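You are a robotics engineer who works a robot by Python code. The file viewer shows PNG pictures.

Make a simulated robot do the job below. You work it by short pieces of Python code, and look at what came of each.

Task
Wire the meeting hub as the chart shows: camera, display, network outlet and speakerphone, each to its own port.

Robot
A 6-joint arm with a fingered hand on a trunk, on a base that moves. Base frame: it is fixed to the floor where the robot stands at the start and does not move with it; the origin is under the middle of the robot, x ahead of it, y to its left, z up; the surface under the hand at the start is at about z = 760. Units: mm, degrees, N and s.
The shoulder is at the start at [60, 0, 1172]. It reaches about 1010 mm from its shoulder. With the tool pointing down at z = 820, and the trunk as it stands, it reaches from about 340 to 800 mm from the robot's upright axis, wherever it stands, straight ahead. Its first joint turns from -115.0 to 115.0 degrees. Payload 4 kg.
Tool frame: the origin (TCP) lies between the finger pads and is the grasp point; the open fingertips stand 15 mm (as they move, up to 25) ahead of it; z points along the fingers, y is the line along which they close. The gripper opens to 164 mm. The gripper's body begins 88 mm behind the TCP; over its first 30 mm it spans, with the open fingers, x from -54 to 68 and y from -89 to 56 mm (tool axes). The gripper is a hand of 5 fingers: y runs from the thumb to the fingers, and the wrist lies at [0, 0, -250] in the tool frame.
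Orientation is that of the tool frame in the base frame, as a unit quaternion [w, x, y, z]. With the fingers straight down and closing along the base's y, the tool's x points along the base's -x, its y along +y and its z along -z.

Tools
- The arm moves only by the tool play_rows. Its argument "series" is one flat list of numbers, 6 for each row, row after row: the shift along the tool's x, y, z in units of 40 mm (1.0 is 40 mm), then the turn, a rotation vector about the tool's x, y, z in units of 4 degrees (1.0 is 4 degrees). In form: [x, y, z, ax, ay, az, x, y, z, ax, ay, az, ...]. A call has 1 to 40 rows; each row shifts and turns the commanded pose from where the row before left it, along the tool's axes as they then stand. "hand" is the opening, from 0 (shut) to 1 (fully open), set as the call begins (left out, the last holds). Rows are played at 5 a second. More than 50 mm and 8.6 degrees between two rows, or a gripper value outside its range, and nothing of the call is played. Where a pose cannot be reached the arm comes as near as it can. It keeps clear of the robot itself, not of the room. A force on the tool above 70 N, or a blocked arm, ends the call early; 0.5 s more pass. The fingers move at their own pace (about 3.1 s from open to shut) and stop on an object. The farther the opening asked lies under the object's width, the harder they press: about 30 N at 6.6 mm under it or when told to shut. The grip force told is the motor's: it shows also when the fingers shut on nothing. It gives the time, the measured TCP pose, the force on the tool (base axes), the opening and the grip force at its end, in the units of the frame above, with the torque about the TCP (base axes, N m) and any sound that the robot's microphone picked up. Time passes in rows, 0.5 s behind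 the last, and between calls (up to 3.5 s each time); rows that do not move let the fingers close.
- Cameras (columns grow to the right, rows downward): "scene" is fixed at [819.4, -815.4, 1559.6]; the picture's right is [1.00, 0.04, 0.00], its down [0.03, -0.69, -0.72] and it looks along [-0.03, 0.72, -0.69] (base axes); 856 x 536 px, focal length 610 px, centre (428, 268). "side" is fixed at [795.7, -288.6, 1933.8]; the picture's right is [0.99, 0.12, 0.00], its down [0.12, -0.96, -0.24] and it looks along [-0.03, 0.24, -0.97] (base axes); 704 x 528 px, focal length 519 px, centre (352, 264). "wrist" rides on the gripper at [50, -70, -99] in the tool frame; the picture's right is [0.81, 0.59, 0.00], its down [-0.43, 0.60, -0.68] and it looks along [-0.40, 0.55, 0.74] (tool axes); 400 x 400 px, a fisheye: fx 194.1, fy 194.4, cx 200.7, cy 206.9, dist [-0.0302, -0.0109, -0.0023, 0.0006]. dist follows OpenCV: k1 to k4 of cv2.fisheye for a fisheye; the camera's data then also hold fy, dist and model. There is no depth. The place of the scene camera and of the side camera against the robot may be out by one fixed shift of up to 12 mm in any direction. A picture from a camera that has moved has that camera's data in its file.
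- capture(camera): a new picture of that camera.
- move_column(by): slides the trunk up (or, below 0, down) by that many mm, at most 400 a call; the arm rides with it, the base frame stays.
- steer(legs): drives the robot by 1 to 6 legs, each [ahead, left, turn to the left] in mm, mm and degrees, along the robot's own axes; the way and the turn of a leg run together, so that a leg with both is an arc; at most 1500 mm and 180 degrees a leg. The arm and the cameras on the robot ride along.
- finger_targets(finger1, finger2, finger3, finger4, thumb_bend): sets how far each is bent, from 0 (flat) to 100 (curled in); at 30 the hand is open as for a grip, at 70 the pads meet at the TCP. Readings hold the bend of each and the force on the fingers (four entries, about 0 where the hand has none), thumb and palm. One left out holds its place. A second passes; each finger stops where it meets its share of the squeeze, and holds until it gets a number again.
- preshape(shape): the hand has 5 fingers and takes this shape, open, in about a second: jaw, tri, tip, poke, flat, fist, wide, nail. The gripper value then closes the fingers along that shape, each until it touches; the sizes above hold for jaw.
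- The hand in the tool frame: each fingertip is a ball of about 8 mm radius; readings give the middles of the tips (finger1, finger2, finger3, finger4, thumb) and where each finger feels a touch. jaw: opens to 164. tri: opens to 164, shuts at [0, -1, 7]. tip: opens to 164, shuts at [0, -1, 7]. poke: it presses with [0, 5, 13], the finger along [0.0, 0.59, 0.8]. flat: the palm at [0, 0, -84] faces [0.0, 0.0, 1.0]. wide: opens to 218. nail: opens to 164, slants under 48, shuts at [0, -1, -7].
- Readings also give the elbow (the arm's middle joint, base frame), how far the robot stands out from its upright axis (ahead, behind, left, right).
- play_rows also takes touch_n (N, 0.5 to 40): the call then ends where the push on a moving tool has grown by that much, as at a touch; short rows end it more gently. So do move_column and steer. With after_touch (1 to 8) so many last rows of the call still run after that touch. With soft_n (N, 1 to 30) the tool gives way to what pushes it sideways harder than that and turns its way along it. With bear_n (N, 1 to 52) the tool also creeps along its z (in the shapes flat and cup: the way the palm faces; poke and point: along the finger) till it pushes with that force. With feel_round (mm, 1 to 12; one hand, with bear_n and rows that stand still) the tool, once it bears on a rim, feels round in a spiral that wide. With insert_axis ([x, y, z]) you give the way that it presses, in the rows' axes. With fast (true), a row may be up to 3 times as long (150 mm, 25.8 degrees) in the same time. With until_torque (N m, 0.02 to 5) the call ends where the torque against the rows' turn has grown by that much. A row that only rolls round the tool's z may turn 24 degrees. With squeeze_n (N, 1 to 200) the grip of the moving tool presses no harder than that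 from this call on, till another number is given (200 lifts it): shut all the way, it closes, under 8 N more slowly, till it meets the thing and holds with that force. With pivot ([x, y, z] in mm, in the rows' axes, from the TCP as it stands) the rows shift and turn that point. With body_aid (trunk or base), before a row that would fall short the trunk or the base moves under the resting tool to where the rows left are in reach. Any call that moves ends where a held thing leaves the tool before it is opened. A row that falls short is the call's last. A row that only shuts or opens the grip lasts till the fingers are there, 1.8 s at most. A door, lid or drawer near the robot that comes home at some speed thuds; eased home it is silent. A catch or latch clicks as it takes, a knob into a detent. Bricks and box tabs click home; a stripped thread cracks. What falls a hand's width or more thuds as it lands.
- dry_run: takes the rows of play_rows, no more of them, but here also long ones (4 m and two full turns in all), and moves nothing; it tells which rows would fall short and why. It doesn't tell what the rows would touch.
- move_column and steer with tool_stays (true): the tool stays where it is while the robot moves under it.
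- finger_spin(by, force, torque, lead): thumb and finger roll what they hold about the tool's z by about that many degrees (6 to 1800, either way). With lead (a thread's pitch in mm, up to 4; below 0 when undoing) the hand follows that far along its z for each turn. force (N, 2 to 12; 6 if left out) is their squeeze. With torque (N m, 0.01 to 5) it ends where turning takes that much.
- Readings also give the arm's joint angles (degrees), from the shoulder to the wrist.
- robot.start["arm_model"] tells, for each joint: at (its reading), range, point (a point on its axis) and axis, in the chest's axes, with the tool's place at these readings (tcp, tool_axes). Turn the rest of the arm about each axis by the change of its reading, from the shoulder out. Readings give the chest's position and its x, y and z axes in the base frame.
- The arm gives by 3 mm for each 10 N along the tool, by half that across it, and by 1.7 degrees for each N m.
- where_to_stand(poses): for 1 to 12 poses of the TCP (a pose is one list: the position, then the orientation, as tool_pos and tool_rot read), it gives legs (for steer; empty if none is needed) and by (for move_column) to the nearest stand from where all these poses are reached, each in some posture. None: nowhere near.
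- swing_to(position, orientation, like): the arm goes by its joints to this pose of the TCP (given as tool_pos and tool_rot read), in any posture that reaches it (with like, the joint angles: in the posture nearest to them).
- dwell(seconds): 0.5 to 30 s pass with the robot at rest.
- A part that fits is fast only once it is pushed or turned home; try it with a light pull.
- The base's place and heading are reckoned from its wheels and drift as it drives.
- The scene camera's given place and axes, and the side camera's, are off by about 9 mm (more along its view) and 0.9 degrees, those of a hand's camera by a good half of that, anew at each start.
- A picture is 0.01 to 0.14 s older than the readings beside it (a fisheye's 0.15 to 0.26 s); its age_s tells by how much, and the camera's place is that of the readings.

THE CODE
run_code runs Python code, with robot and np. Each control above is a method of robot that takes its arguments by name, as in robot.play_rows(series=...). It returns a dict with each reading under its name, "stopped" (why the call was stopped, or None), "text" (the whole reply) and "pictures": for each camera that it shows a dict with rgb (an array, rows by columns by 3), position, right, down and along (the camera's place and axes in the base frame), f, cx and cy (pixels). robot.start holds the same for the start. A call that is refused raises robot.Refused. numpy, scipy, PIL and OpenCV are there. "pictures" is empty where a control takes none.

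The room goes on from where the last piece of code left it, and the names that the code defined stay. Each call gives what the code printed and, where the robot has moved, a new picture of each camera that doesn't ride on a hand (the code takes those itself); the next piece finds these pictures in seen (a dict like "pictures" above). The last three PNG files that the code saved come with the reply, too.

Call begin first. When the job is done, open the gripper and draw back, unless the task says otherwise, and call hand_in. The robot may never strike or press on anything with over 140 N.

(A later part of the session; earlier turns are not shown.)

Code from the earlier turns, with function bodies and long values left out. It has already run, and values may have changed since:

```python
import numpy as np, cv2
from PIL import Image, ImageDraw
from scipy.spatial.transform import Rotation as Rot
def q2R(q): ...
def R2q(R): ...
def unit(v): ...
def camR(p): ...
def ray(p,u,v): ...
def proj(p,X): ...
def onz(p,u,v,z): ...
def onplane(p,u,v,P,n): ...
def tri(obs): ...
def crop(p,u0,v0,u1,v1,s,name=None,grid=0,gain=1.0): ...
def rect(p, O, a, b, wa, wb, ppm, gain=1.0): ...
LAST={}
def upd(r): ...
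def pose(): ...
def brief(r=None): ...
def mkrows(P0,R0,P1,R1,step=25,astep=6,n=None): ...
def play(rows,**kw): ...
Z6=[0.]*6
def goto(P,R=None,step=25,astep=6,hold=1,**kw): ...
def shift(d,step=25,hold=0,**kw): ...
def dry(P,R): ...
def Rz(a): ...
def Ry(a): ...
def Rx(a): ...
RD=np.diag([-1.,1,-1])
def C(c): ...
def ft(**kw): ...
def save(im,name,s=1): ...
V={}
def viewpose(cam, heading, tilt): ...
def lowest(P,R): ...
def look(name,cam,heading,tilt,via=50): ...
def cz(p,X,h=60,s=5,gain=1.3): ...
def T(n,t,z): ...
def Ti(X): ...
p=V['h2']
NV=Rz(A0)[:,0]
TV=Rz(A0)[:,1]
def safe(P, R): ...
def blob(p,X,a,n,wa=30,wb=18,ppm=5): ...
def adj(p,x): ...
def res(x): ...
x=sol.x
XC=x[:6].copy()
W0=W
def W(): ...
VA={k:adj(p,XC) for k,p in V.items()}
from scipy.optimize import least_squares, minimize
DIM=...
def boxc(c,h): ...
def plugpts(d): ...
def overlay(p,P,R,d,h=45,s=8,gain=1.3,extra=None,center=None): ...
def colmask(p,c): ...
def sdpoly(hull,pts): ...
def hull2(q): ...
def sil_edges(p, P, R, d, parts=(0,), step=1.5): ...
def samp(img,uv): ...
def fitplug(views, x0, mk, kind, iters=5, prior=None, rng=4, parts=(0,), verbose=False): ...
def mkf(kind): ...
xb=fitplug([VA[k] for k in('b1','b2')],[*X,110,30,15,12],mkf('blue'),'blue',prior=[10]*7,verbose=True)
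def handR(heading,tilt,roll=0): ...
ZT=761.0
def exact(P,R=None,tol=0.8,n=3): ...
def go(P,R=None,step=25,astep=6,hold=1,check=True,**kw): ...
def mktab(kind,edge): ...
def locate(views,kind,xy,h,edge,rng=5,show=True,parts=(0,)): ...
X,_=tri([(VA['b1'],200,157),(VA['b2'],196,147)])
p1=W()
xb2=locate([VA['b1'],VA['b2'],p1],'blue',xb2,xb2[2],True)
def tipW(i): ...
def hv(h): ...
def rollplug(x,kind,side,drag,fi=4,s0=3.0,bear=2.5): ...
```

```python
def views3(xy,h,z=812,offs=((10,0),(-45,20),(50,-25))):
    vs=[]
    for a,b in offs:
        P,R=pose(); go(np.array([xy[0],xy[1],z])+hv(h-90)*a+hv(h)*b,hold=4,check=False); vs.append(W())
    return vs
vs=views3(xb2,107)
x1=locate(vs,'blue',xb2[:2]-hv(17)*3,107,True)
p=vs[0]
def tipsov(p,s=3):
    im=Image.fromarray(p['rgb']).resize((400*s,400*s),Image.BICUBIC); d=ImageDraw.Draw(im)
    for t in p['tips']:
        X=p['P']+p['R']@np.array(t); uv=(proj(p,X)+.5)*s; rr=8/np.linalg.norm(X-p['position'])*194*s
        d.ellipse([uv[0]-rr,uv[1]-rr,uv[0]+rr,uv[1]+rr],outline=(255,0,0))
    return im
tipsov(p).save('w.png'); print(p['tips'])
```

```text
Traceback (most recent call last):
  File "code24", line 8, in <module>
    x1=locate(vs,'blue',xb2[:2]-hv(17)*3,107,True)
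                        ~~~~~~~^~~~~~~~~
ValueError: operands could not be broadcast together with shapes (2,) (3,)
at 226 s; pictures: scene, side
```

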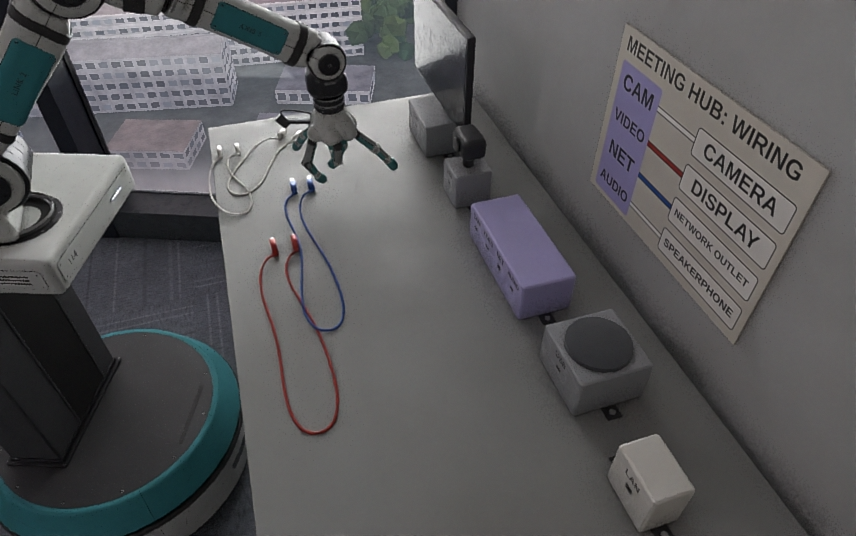

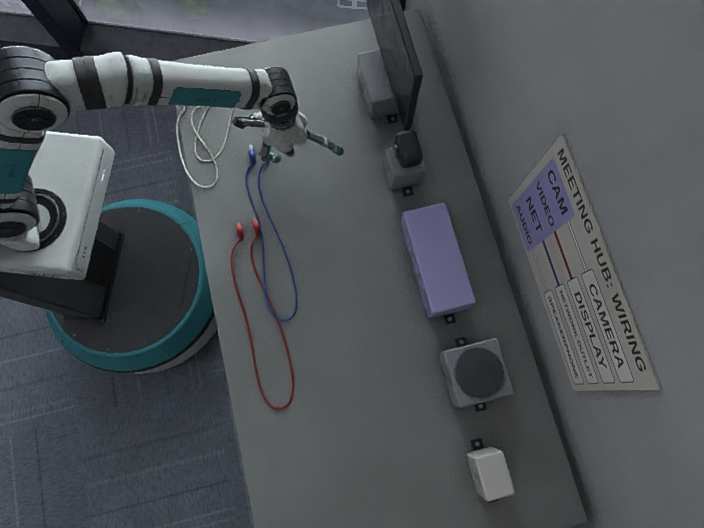

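```python
x1=locate(vs,'blue',xb2[:2]-hv(17)[:2]*3,107,True)
p=vs[0]
def tipsov(p,s=3):
    im=Image.fromarray(p['rgb']).resize((400*s,400*s),Image.BICUBIC); d=ImageDraw.Draw(im)
    for t in p['tips']:
        X=p['P']+p['R']@np.array(t); uv=(proj(p,X)+.5)*s; rr=8/np.linalg.norm(X-p['position'])*194*s
        d.ellipse([uv[0]-rr,uv[1]-rr,uv[0]+rr,uv[1]+rr],outline=(255,0,0))
    return im
tipsov(p).save('w.png'); print(p['tips'])
```

```text
n 125 med abs 0.49 rms 0.34
blue [523.11 259.85 107.32   1.  ] [580.44  65.26   0.  ]
[[111.3, -36.0, -10.1], [-8.7, -13.1, -28.7], [-70.0, 93.8, -9.8], [21.0, 6.3, -52.9], [-0.3, -34.1, 4.7]]
at 226 s; pictures: fit.png, w.png
```

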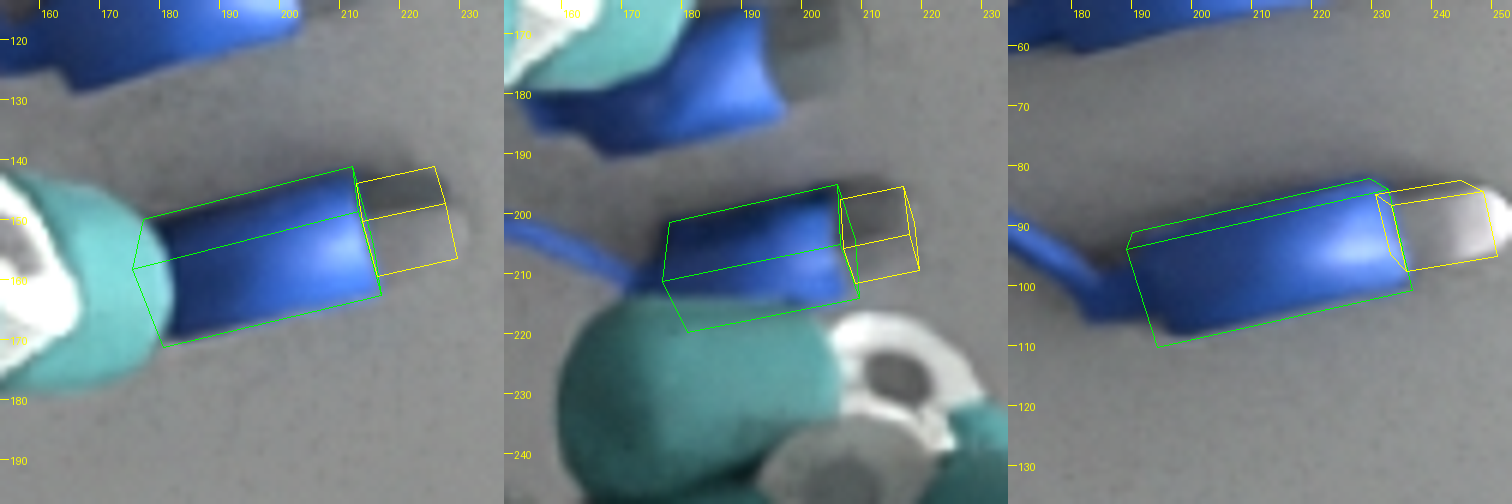

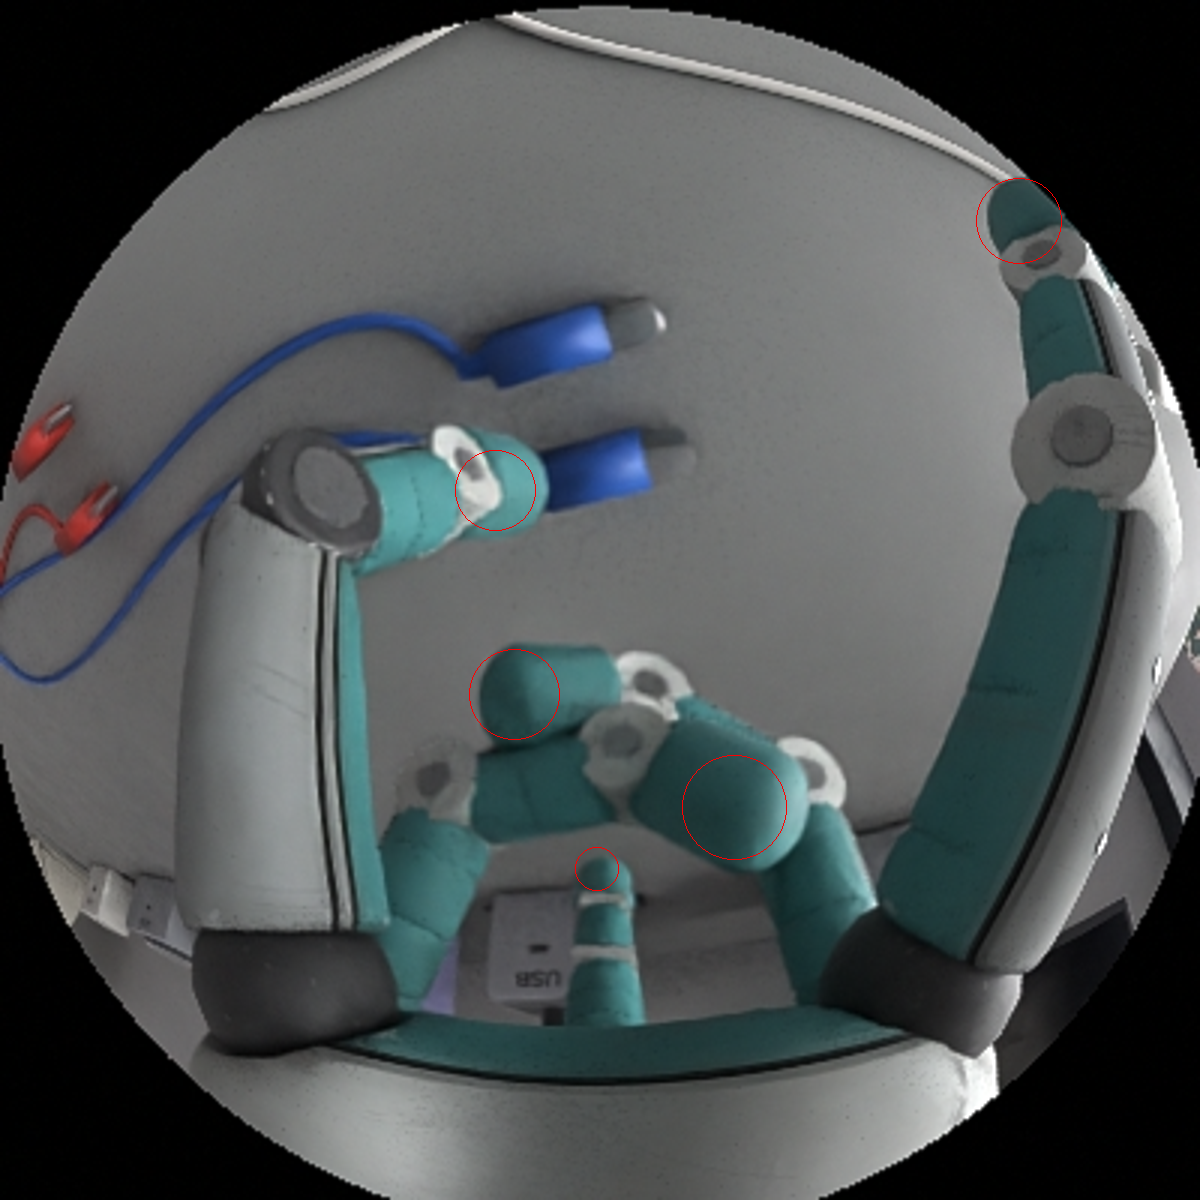

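```python
def rollplug(x,kind,side,drag,fi=4,s0=5.0,bear=2.5,dz=0):
    d=DIM[kind]; u=hv(x[2]+90*side); C0=np.array([x[0],x[1],ZT])
    tgt=C0+[0,0,d['Wd']+8+4]+u*(d['H']/2-s0)
    P,R=pose(); off=R@np.array(LAST['fingertips'][fi])
    go(tgt-off+[0,0,14]); go(tgt-off+[0,0,2],step=6)
    for i in range(3):
        e=tgt-tipW(fi); e[2]=min(e[2],-0.3)
        if np.linalg.norm(e[:2])<0.8: break
        shift(e*[.85,.85,1],hold=1)
    a=W()
    r=shift([0,0,-9],step=0.7,touch_n=1.8); brief(); e=tipW(fi)-C0; print('tip lat %.1f z %.1f'%(e@u,e[2]))
    if not r['stopped']: print('no touch'); shift([0,0,20]); return
    ims=[a]
    for k in range(2):
        if bear: r=shift(u*drag/2,step=0.8,bear_n=bear)
        else: r=shift(u*drag/2+[0,0,dz/2],step=0.8)
        brief(); e=tipW(fi)-C0; print('tip lat %.1f z %.1f'%(e@u,e[2])); ims.append(W())
    shift(u*4+[0,0,4],step=2); shift([0,0,25],step=10,hold=3); c=W()
    save(np.hstack([cz(q,[x[0],x[1],770],50,4) for q in ims+[c]]),'roll.png'); return c
c=rollplug(x1,'blue',-1,18)
```

```text
t 230.3 pos [550.7, 280.1, 787.7] F [-0.3, -0.4, -0.4] T [0.0, 0.0, 0.01] w 96.9 gf 0.2 ff [0.1, 0.0, 0.1, 0.0, 0.0, 0.0] stop stopped in row 7: the force on the tool changed by as much as was asked; the commanded pose now lies on the row's line, as far along as the tool got []
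tip lat 4.8 z 24.7
t 233.2 pos [559.9, 283.5, 780.3] F [-0.6, 0.7, -0.1] T [-0.01, 0.04, 0.04] w 97.0 gf 0.5 ff [0.0, 0.0, 0.0, 0.0, 0.3, 0.1] stop None []
tip lat 10.3 z 14.0
t 236.2 pos [568.1, 286.2, 770.4] F [-0.1, -1.0, 1.7] T [0.0, 0.03, -0.03] w 97.0 gf 1.4 ff [0.0, 0.0, 0.0, 0.1, 2.1, 0.0] stop None []
tip lat 23.8 z 7.9
at 239 s; pictures: scene, side, roll.png
```

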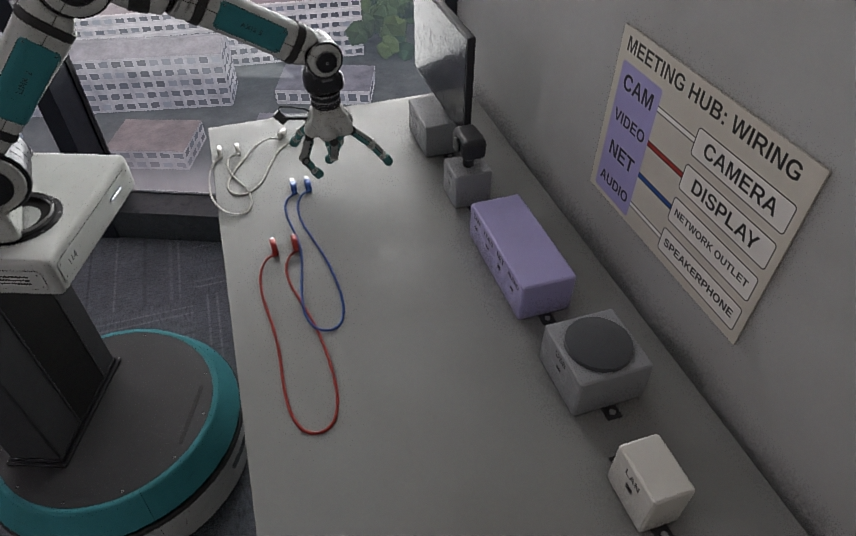

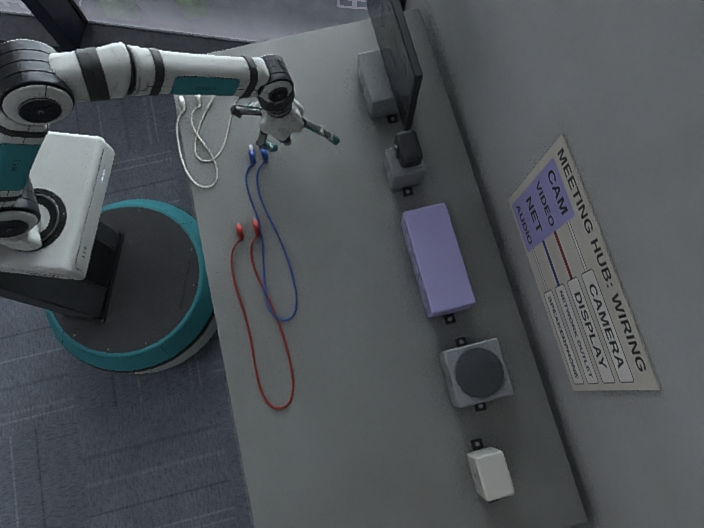

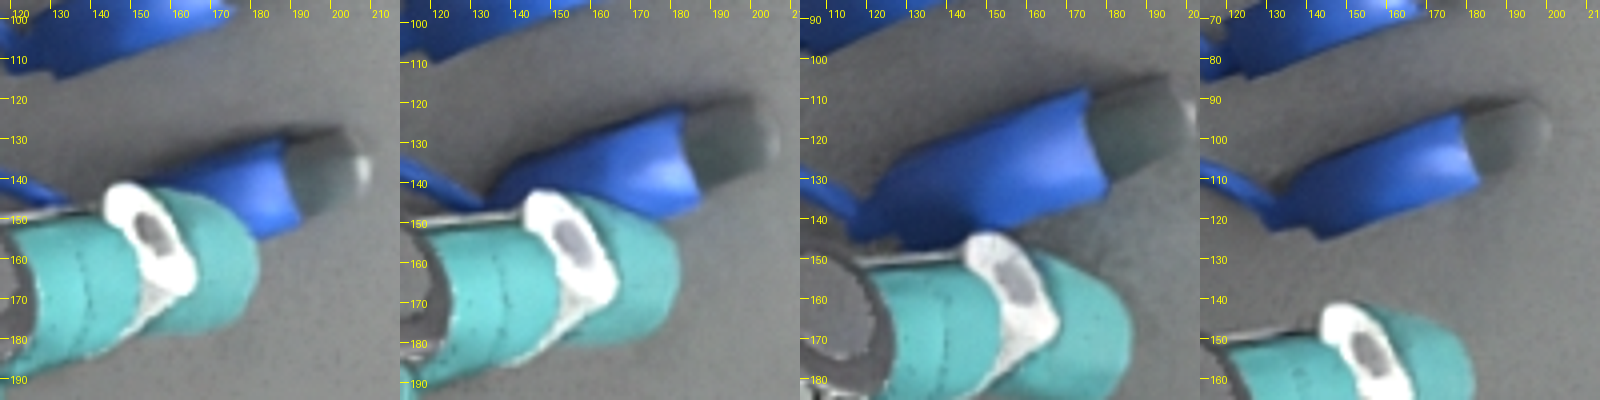

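```python
shift([0,0,30])
for i in range(2): ft(finger2=0,thumb_bend=0)
for i in range(2): ft(finger4=0)
for i in range(2): ft(finger3=50)
print(LAST['fingertips'])
def camR3(h): return Rz(h-54)@RD
go(np.r_[x1[:2],830]-hv(107)*45,camR3(107)); print(LAST['joint angles'])
vs=[]
for a in (40,-40,0):
    go(np.r_[x1[:2],808]-hv(107)*45+hv(17)*a,hold=4,check=False); vs.append(W())
x1=locate(vs,'blue',x1[:2]-hv(17)[:2]*3,107,True)
tipsov(vs[-1]).save('w.png')
```

```text
[[111.3, -36.0, -10.1], [68.9, 95.0, -11.2], [-29.0, 39.7, 7.4], [-111.9, -35.8, -11.3], [0.2, -118.6, -12.7]]
[-24.4, 22.1, 0.0, 103.4, 0.0, 54.2, -118.8]
n 94 med abs 0.23 rms 0.28
blue [516.05 261.77 107.13   0.09] [574.46  69.48   0.  ]
at 255 s; pictures: scene, side, fit.png, w.png
```

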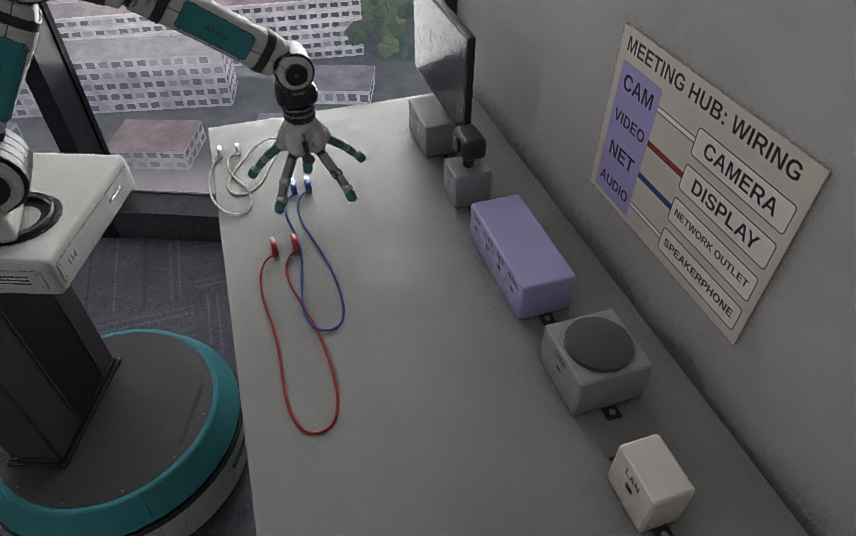

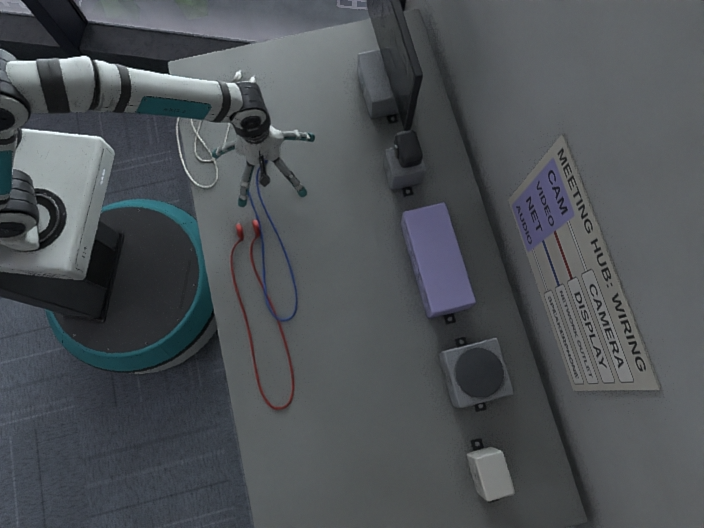

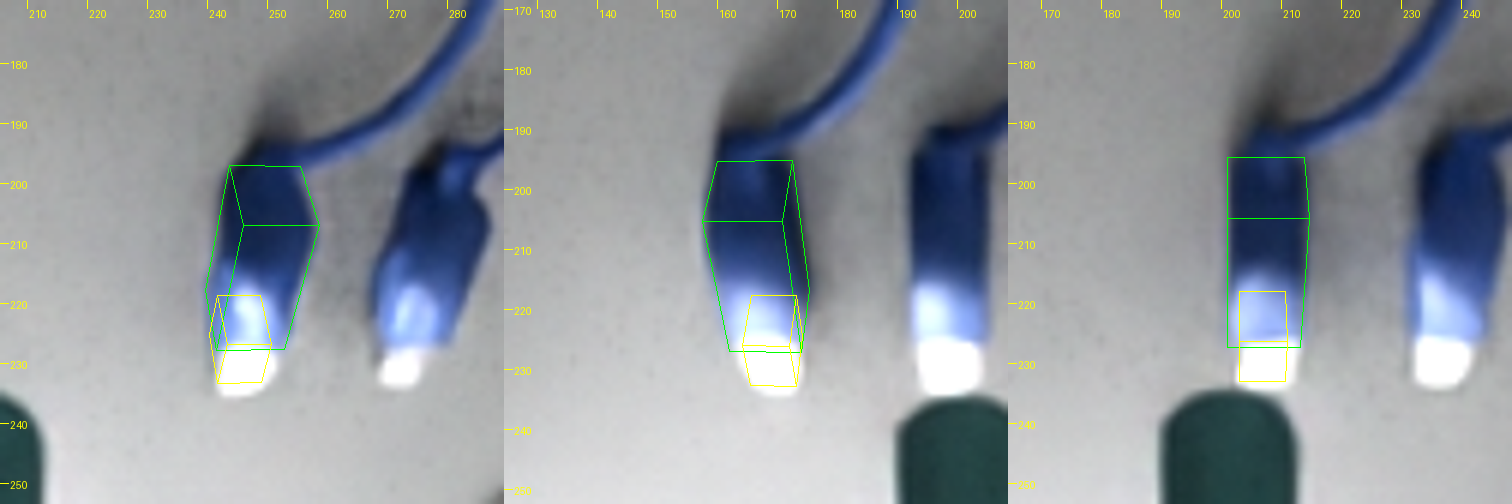

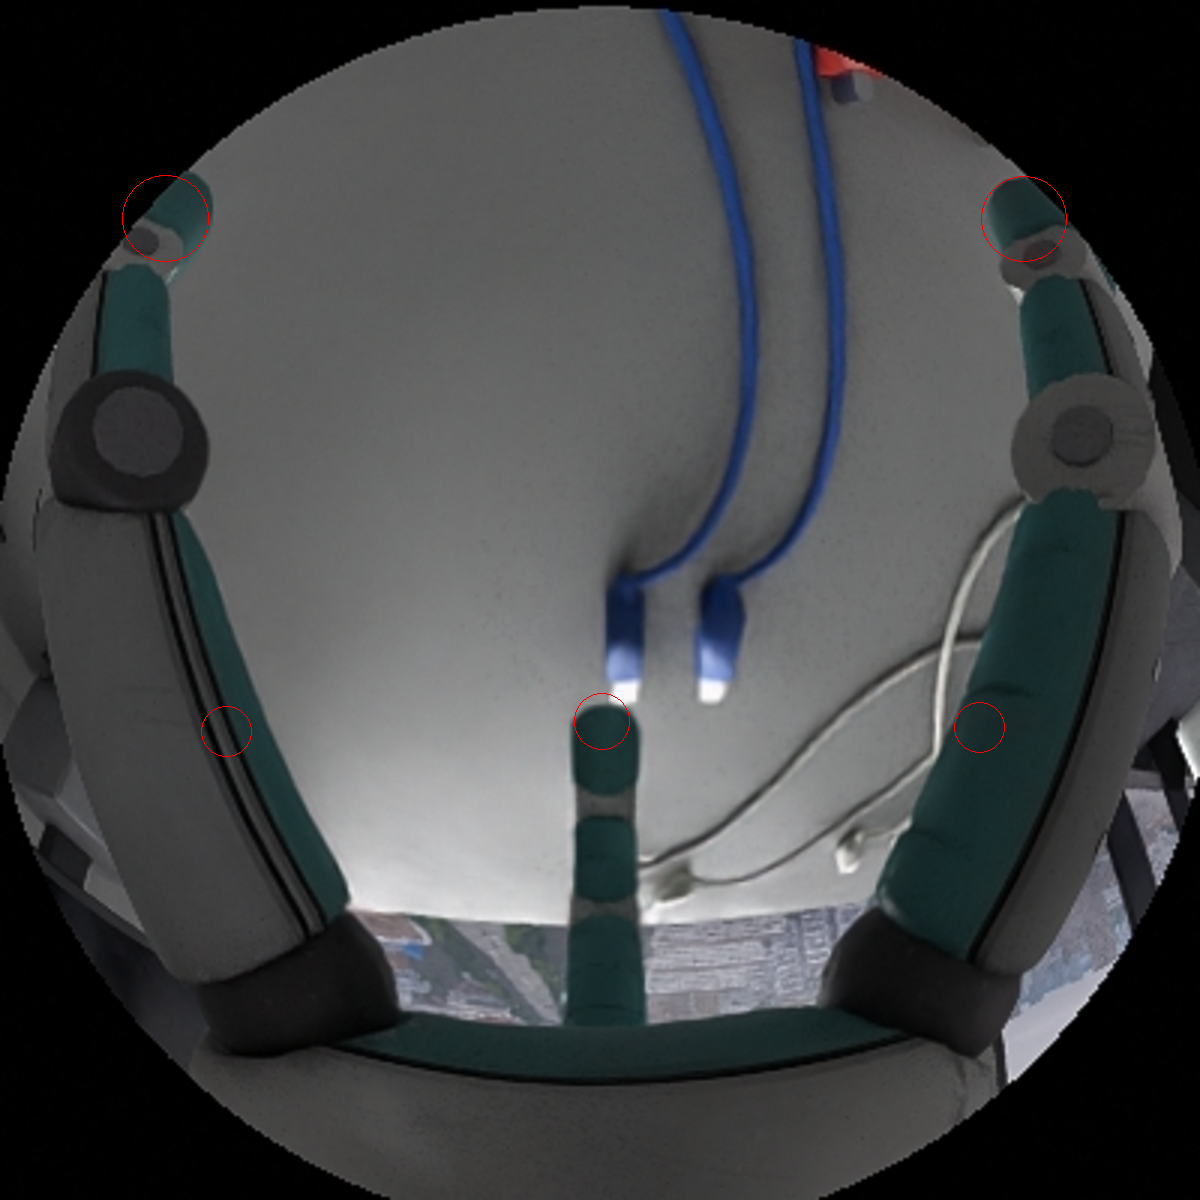

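```python
def WR(): return W0()
circ=[]
for h in (140,100,60,20,-20,-60,-100,-140):
    tgt=np.r_[xb[:2],812]+hv(h)*10
    try: go(tgt,camR3(h),hold=5)
    except Exception as e: print(h,str(e)[:100]); continue
    circ.append(WR())
    p=adj(circ[-1],XC)
    xx=fitplug([p],[xb[0],xb[1],107,0],mktab('blue',True),'blue',prior=[20,20,20,0.01],rng=6)
    print(h,LAST['joint angles'][-1],xx)
save(np.vstack([np.hstack([cz(adj(p,XC),[xb[0],xb[1],768],50,4) for p in circ[i:i+4]]) for i in (0,4)]),'c.png')
```

```text
140 -144.5 [486.77 250.25 108.39  -0.  ]
100 -105.3 [487.98 250.56 106.49  -0.  ]
60 -65.5 [488.61 251.63 107.73  -0.  ]
20 -26.1 [488.96 249.92 106.47  -0.  ]
-20 13.2 [487.44 248.41 107.67  -0.  ]
-60 52.7 [487.78 247.96 107.85  -0.  ]
-100 92.7 [486.43 248.39 106.29  -0.  ]
-140 134.1 [485.26 248.96 108.24  -0.  ]
at 275 s; pictures: scene, side, c.png
```

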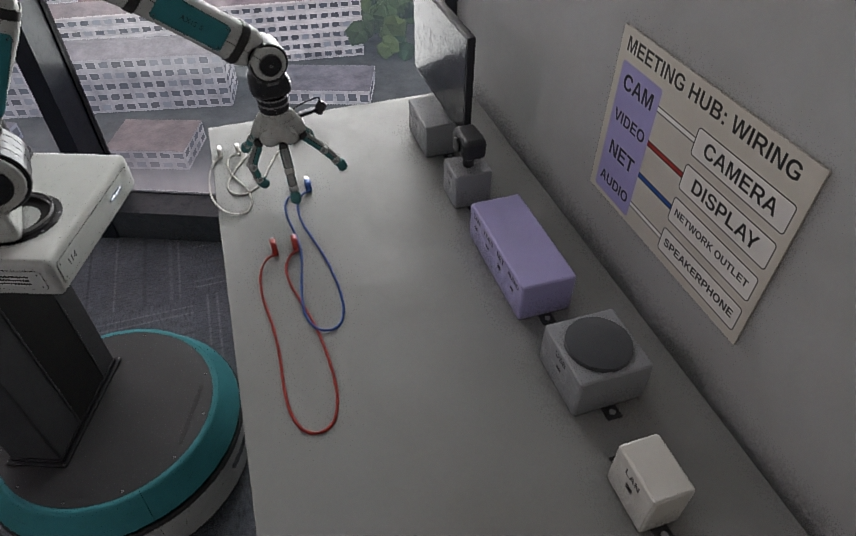

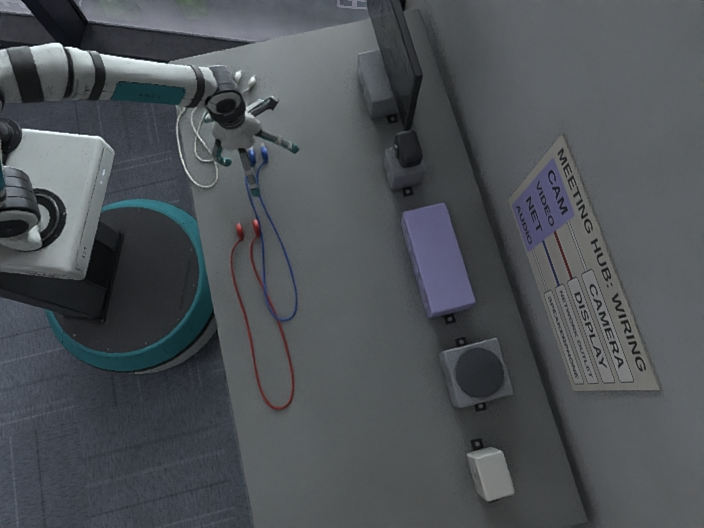

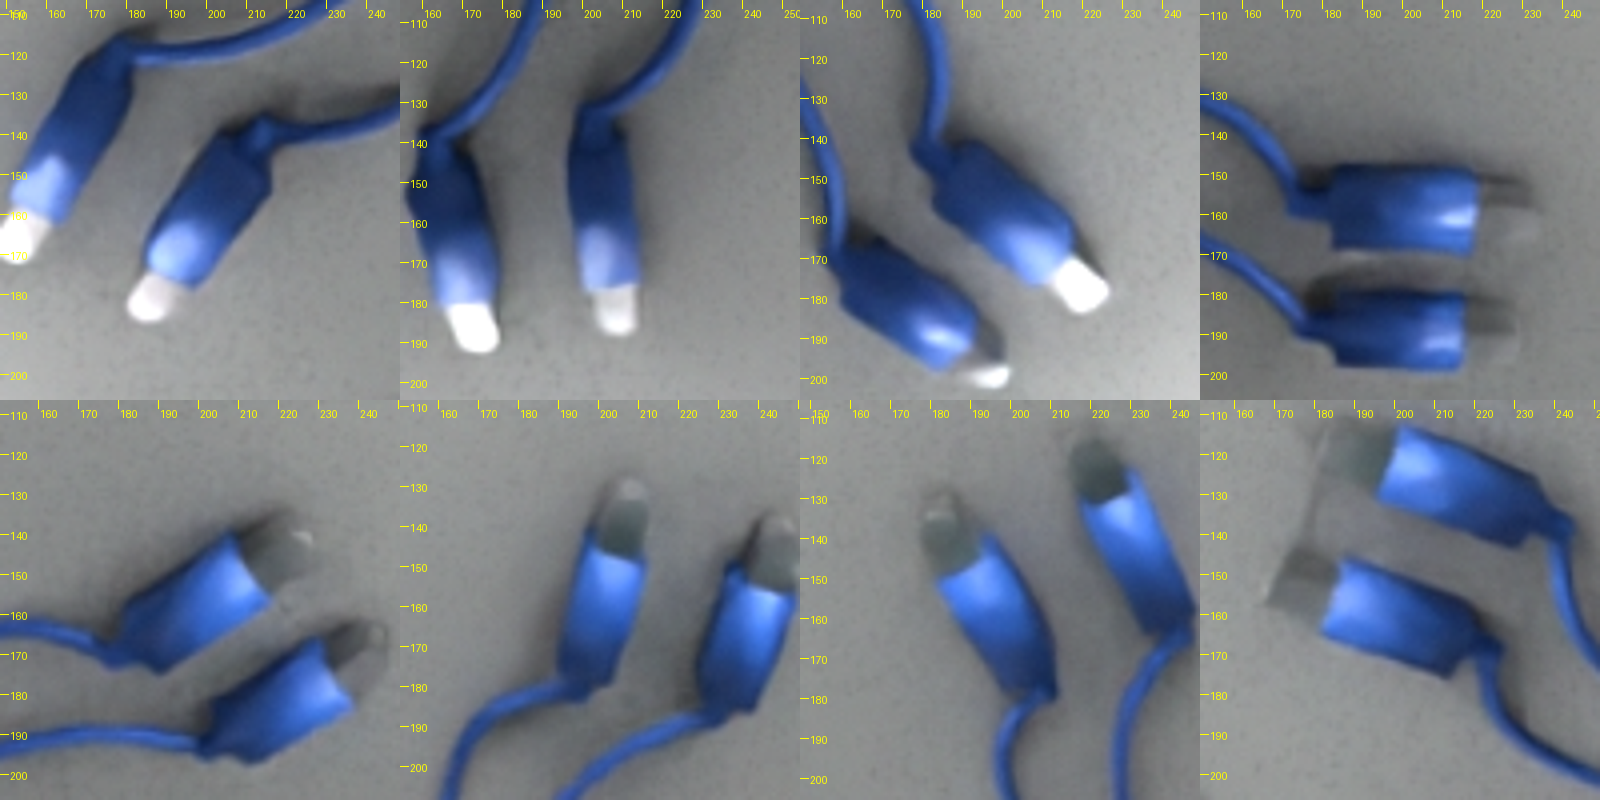

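```python
pobs=[]
for p0 in circ+[V['b1'],V['b2']]:
    p=adj(p0,XC); xx=fitplug([p],[487.3,249.6,107,0],mktab('blue',True),'blue',prior=[20,20,20,0.01],rng=5)
    pobs.append((p0,proj(p,[xx[0],xx[1],ZT+7.15])))
def res2(x):
    out=list(res(x[:11]))
    for p0,uv in pobs: out+=list(2*(proj(adj(p0,x),x[11:14])-uv))
    out.append((x[13]-768.1)/1.0)
    return np.array(out)
sol=least_squares(res2,np.r_[XC,x[6:11],487.3,249.6,768],loss='soft_l1',f_scale=1); print(sol.x); print(res2(sol.x)[-21:].round(1)/2)
XC=sol.x[:6].copy(); hubx=sol.x[6:11].copy(); print(Ti(hubx[:3]))
VA={k:adj(p,XC) for k,p in V.items()}
x1=locate([adj(p,XC) for p in circ[1:6]],'blue',[517,261],107,True)
```

```text
[ -0.4   -2.41   4.62   0.02   0.01   0.06 904.91   7.39 805.72  20.02  55.8  487.17 249.36 767.93]
[-0.2   0.3   0.55  0.1  -0.55 -1.65 -0.6  -0.8   0.3   0.55 -0.5  -0.4  -0.05  0.05  0.4  -0.6   0.25  0.9   0.2   0.15 -0.1 ]
[ 852.86 -302.56  805.72]
n 206 med abs 0.48 rms 0.46
blue [516.94 259.46 107.57  -0.7 ] [574.5   67.01   0.  ]
at 275 s; pictures: none, as the robot has not moved
```

```python
for h in (-60,20,107.5): go(np.r_[x1[:2],825]-hv(h)*45,camR3(h))
def lineup(x,kind,lat,up=5,n=3):
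    # put finger 3's tip above the plug, lat mm to the plug's left (+) of centre, by sight
    d=DIM[kind]; h=x[2]
    for i in range(n+1):
        P,R=pose(); tgt=np.array([x[0],x[1],ZT+d['Wd']+8+up])+hv(h+90)*lat+hv(h)*2
        e=tgt-(P+R@TIP3)
        if i and abs(e@hv(h+90))<0.7 and np.linalg.norm(e)<2.5 or i==n: break
        shift(e,step=8,hold=4); p=W()
        x=fitplug([p],[x[0],x[1],h,0],mktab(kind,True),kind,prior=[4,4,1,0.01],rng=4)
    print('err',Rz(h).T@e,x); return x,p
TIP3=np.array([-29.2,40.2,7.0]); print(LAST['fingertips'][2])
x1,p=lineup(x1,'blue',-1.5)
save(overlay(p,*mktab('blue',True)(x1,p),h=40,s=8),'c.png')
```

```text
[-29.0, 39.7, 7.4]
err [ 1.99  1.26 -0.21] [516.91 257.64 107.32  -0.  ]
at 289 s; pictures: scene, side, c.png
```

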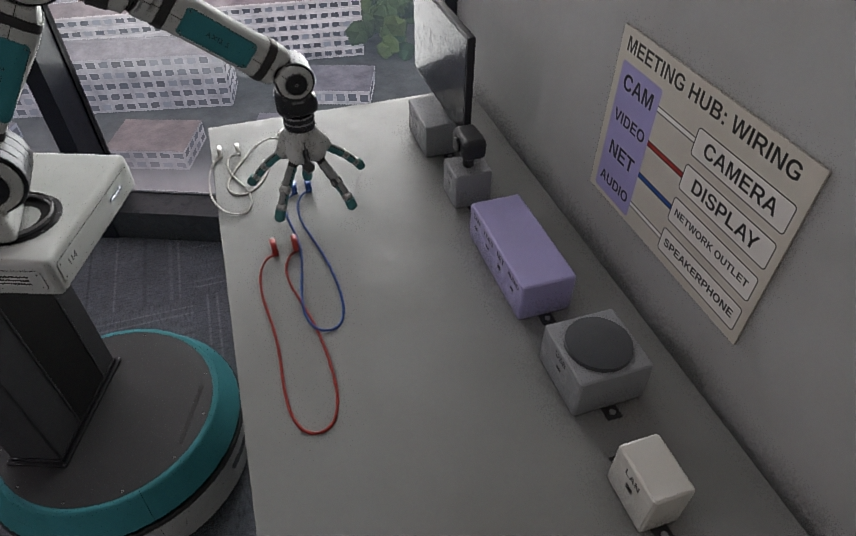

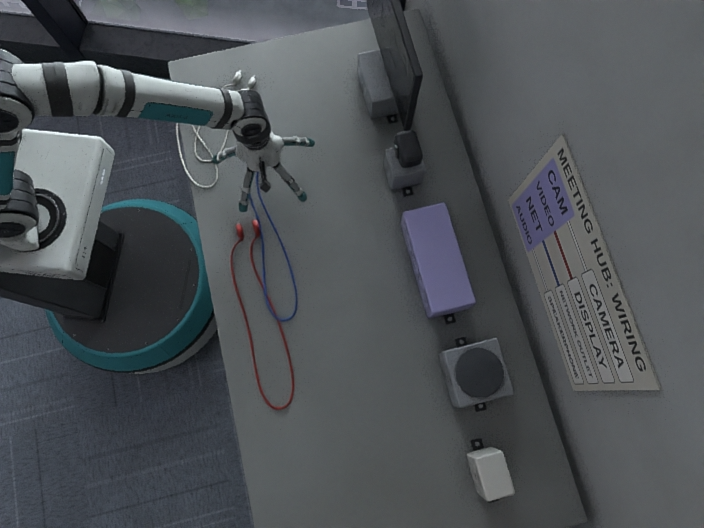

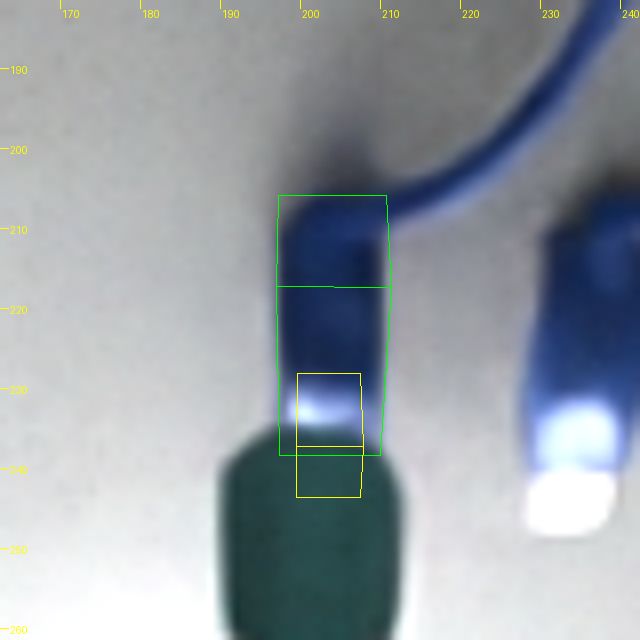

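```python
h=x1[2]; u=hv(h-90); C0=np.array([x1[0],x1[1],ZT])
shift(-u*1.2+hv(h)*1.5)
r=shift([0,0,-10],step=0.7,touch_n=2.5); brief(); ims=[W()]
print(Rz(h).T@(tipW(2)-C0))
r=play([Z6]*4,bear_n=3); brief(); ims.append(W()); print(Rz(h).T@(tipW(2)-C0))
for k in range(2):
    r=shift(u*5,step=0.8); brief(); print(Rz(h).T@(tipW(2)-C0)); ims.append(W())
save(np.hstack([cz(q,[x1[0],x1[1],770],33,6) for q in ims]),'roll.png')
```

```text
t 292.2 pos [530.9, 209.2, 790.7] F [-0.5, 0.5, 2.1] T [0.09, 0.02, 0.0] w 123.7 gf 0.8 ff [0.0, 0.0, 1.5, 0.0, 0.0, 0.0] stop stopped in row 12: the force on the tool changed by as much as was asked; the commanded pose now lies on the row's line, as far along as the tool got []
[-1.18  1.06 22.72]
t 293.5 pos [530.9, 209.0, 791.1] F [0.01, -0.06, 3.0] T [0.23, 0.08, 0.04] w 123.7 gf 2.7 ff [0.0, 0.0, 5.8, 0.1, 0.0, 0.0] stop None []
[-3.05  1.33 23.59]
t 295.4 pos [535.3, 211.3, 786.1] F [1.3, 0.9, 2.1] T [0.12, 0.07, -0.01] w 123.7 gf 1.2 ff [0.1, 0.0, 2.1, 0.0, 0.0, 0.0] stop None []
[ 4.53 -5.67 20.96]
t 297.0 pos [540.8, 212.7, 786.7] F [-0.2, -0.5, -0.2] T [0.02, 0.01, -0.02] w 123.7 gf 0.2 ff [0.1, 0.0, 0.2, 0.1, 0.0, 0.0] stop None []
[  0.24 -10.3   19.34]
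at 297 s; pictures: scene, side, roll.png
```

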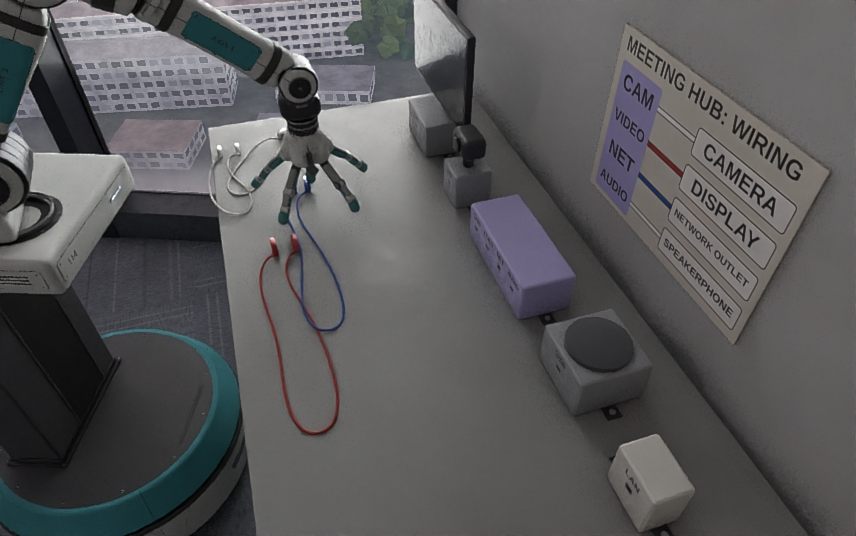

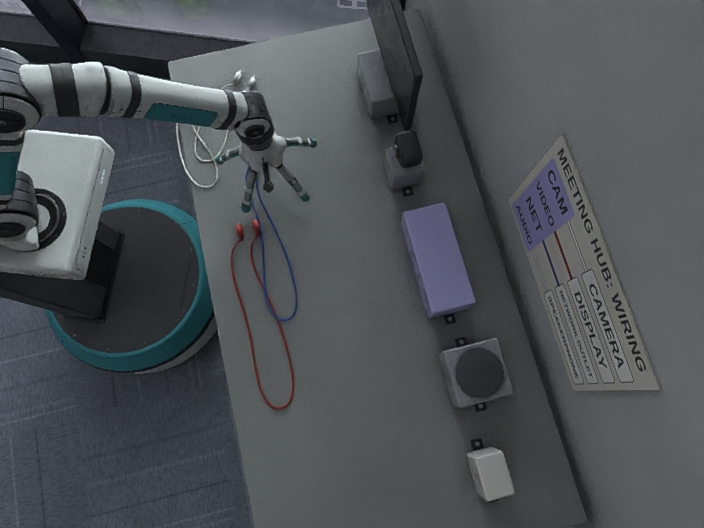

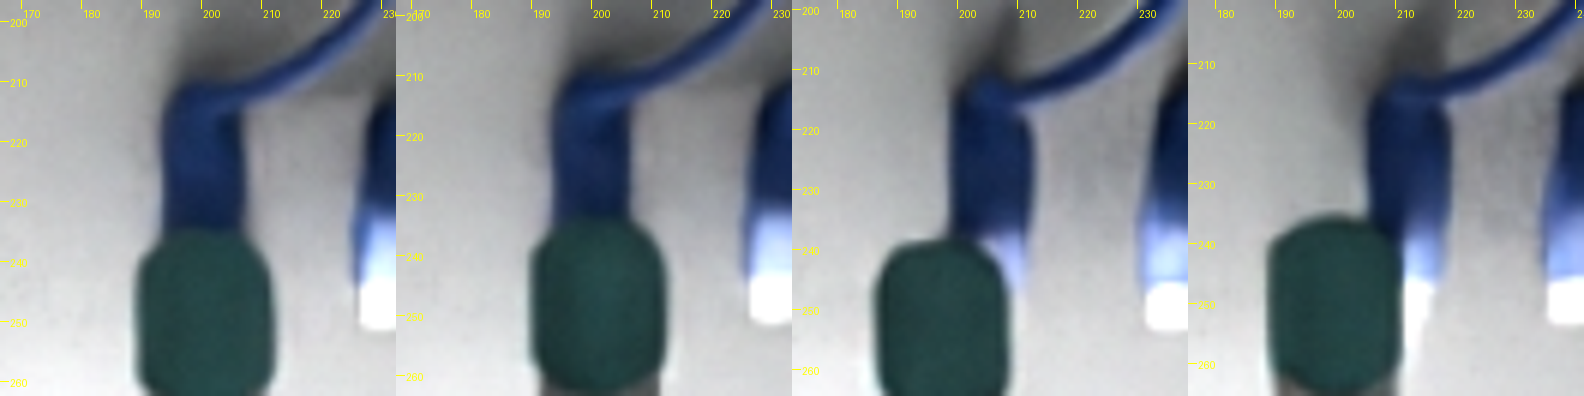

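```python
shift([0,0,14],step=5)
x1,p=lineup(x1,'blue',15,up=4)
h=x1[2]; u=hv(h-90); C0=np.array([x1[0],x1[1],ZT]); ims=[p]
r=shift([0,0,-11],step=1.5,touch_n=3,hold=1); brief(); print(Rz(h).T@(tipW(2)-C0)); ims.append(W())
for k in range(2):
    r=shift(u*5+[0,0,1],step=1.5,hold=1); brief(); print(Rz(h).T@(tipW(2)-C0)); ims.append(W())
save(np.hstack([cz(q,[x1[0],x1[1],770],33,6) for q in ims]),'roll.png')
```

```text
err [-3.65  1.29  2.67] [513.77 258.37 107.31  -0.  ]
t 304.1 pos [514.4, 212.7, 780.9] F [0.8, -0.1, 0.0] T [0.01, 0.01, 0.05] w 123.8 gf 0.0 ff [0.1, 0.0, 0.0, 0.0, 0.0, 0.1] stop None []
[ 4.77 12.74 12.43]
t 305.5 pos [517.5, 213.5, 781.8] F [-0.5, 0.0, -0.1] T [0.0, 0.0, -0.01] w 123.8 gf 0.0 ff [0.0, 0.1, 0.1, 0.0, 0.0, 0.0] stop None []
[ 5.53  9.48 15.03]
t 306.6 pos [521.9, 215.7, 783.2] F [-0.6, -0.2, -0.3] T [0.0, -0.03, 0.02] w 123.8 gf 0.1 ff [0.0, 0.0, 0.2, 0.1, 0.1, 0.1] stop None []
[ 6.33  4.64 16.51]
at 307 s; pictures: scene, side, roll.png
```

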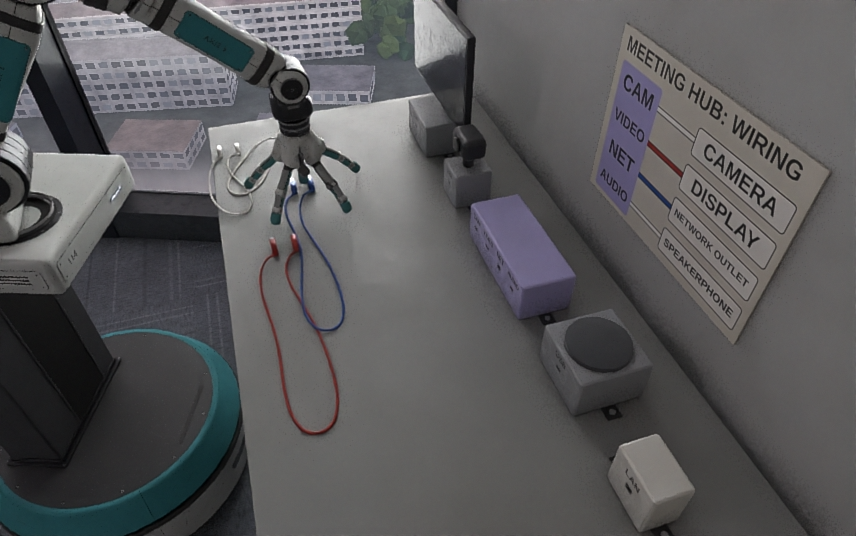

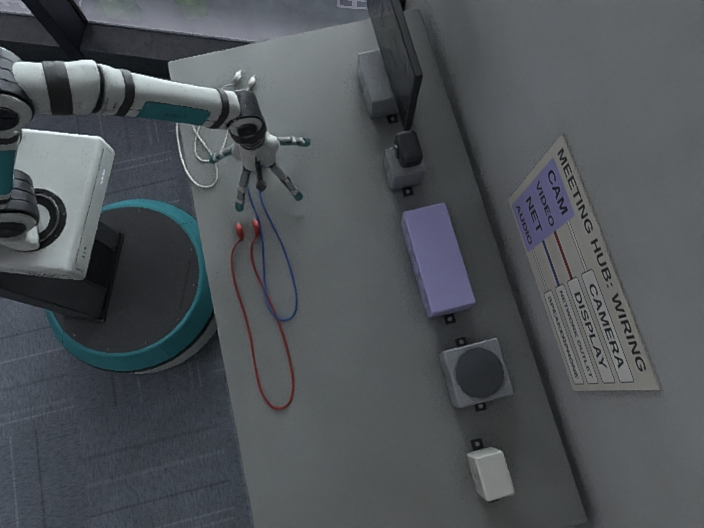

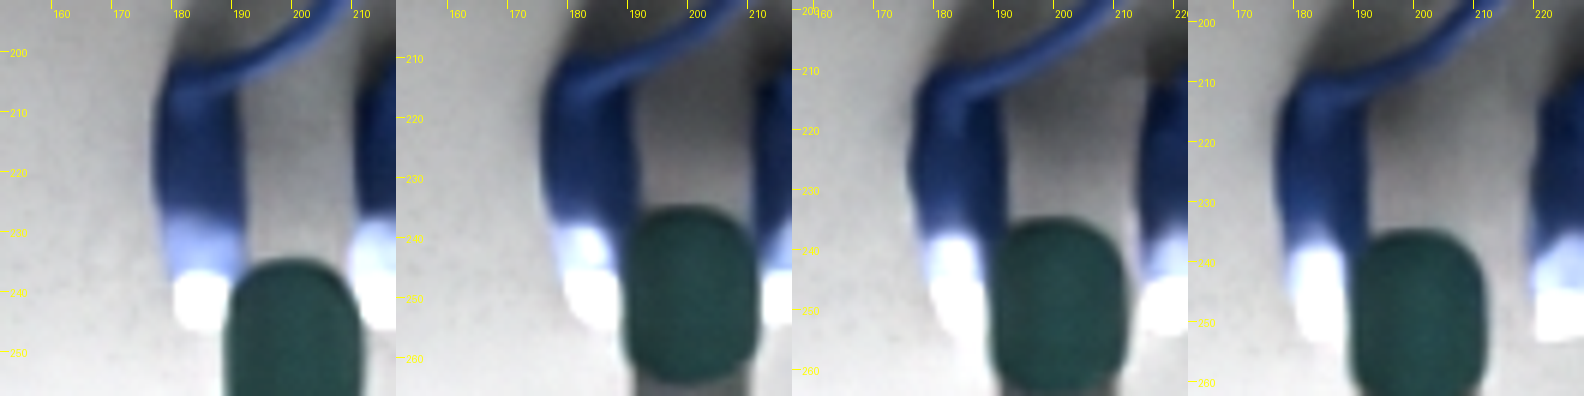

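```python
ims=[]
shift(-hv(h)*5+[0,0,-1.5])
for k in range(3):
    r=shift(u*10,step=2.5,hold=2); print(Rz(h).T@(tipW(2)-C0)); ims.append(W())
shift(-u*4+[0,0,4],step=3); shift([0,0,25],hold=3); p=W(); ims.append(p)
g=C0+u*40
x1=locate([p],'blue',g,107,True,rng=7)
save(np.hstack([cz(q,g,45,4) for q in ims]),'roll.png')
```

```text
[ 0.07 -5.69 16.53]
[ -0.13 -16.08  16.31]
[  0.17 -26.55  15.51]
n 29 med abs 0.12 rms 0.15
blue [551.57 271.76  97.23  -0.01] [611.26  66.72   0.  ]
at 313 s; pictures: scene, side, fit.png, roll.png
```

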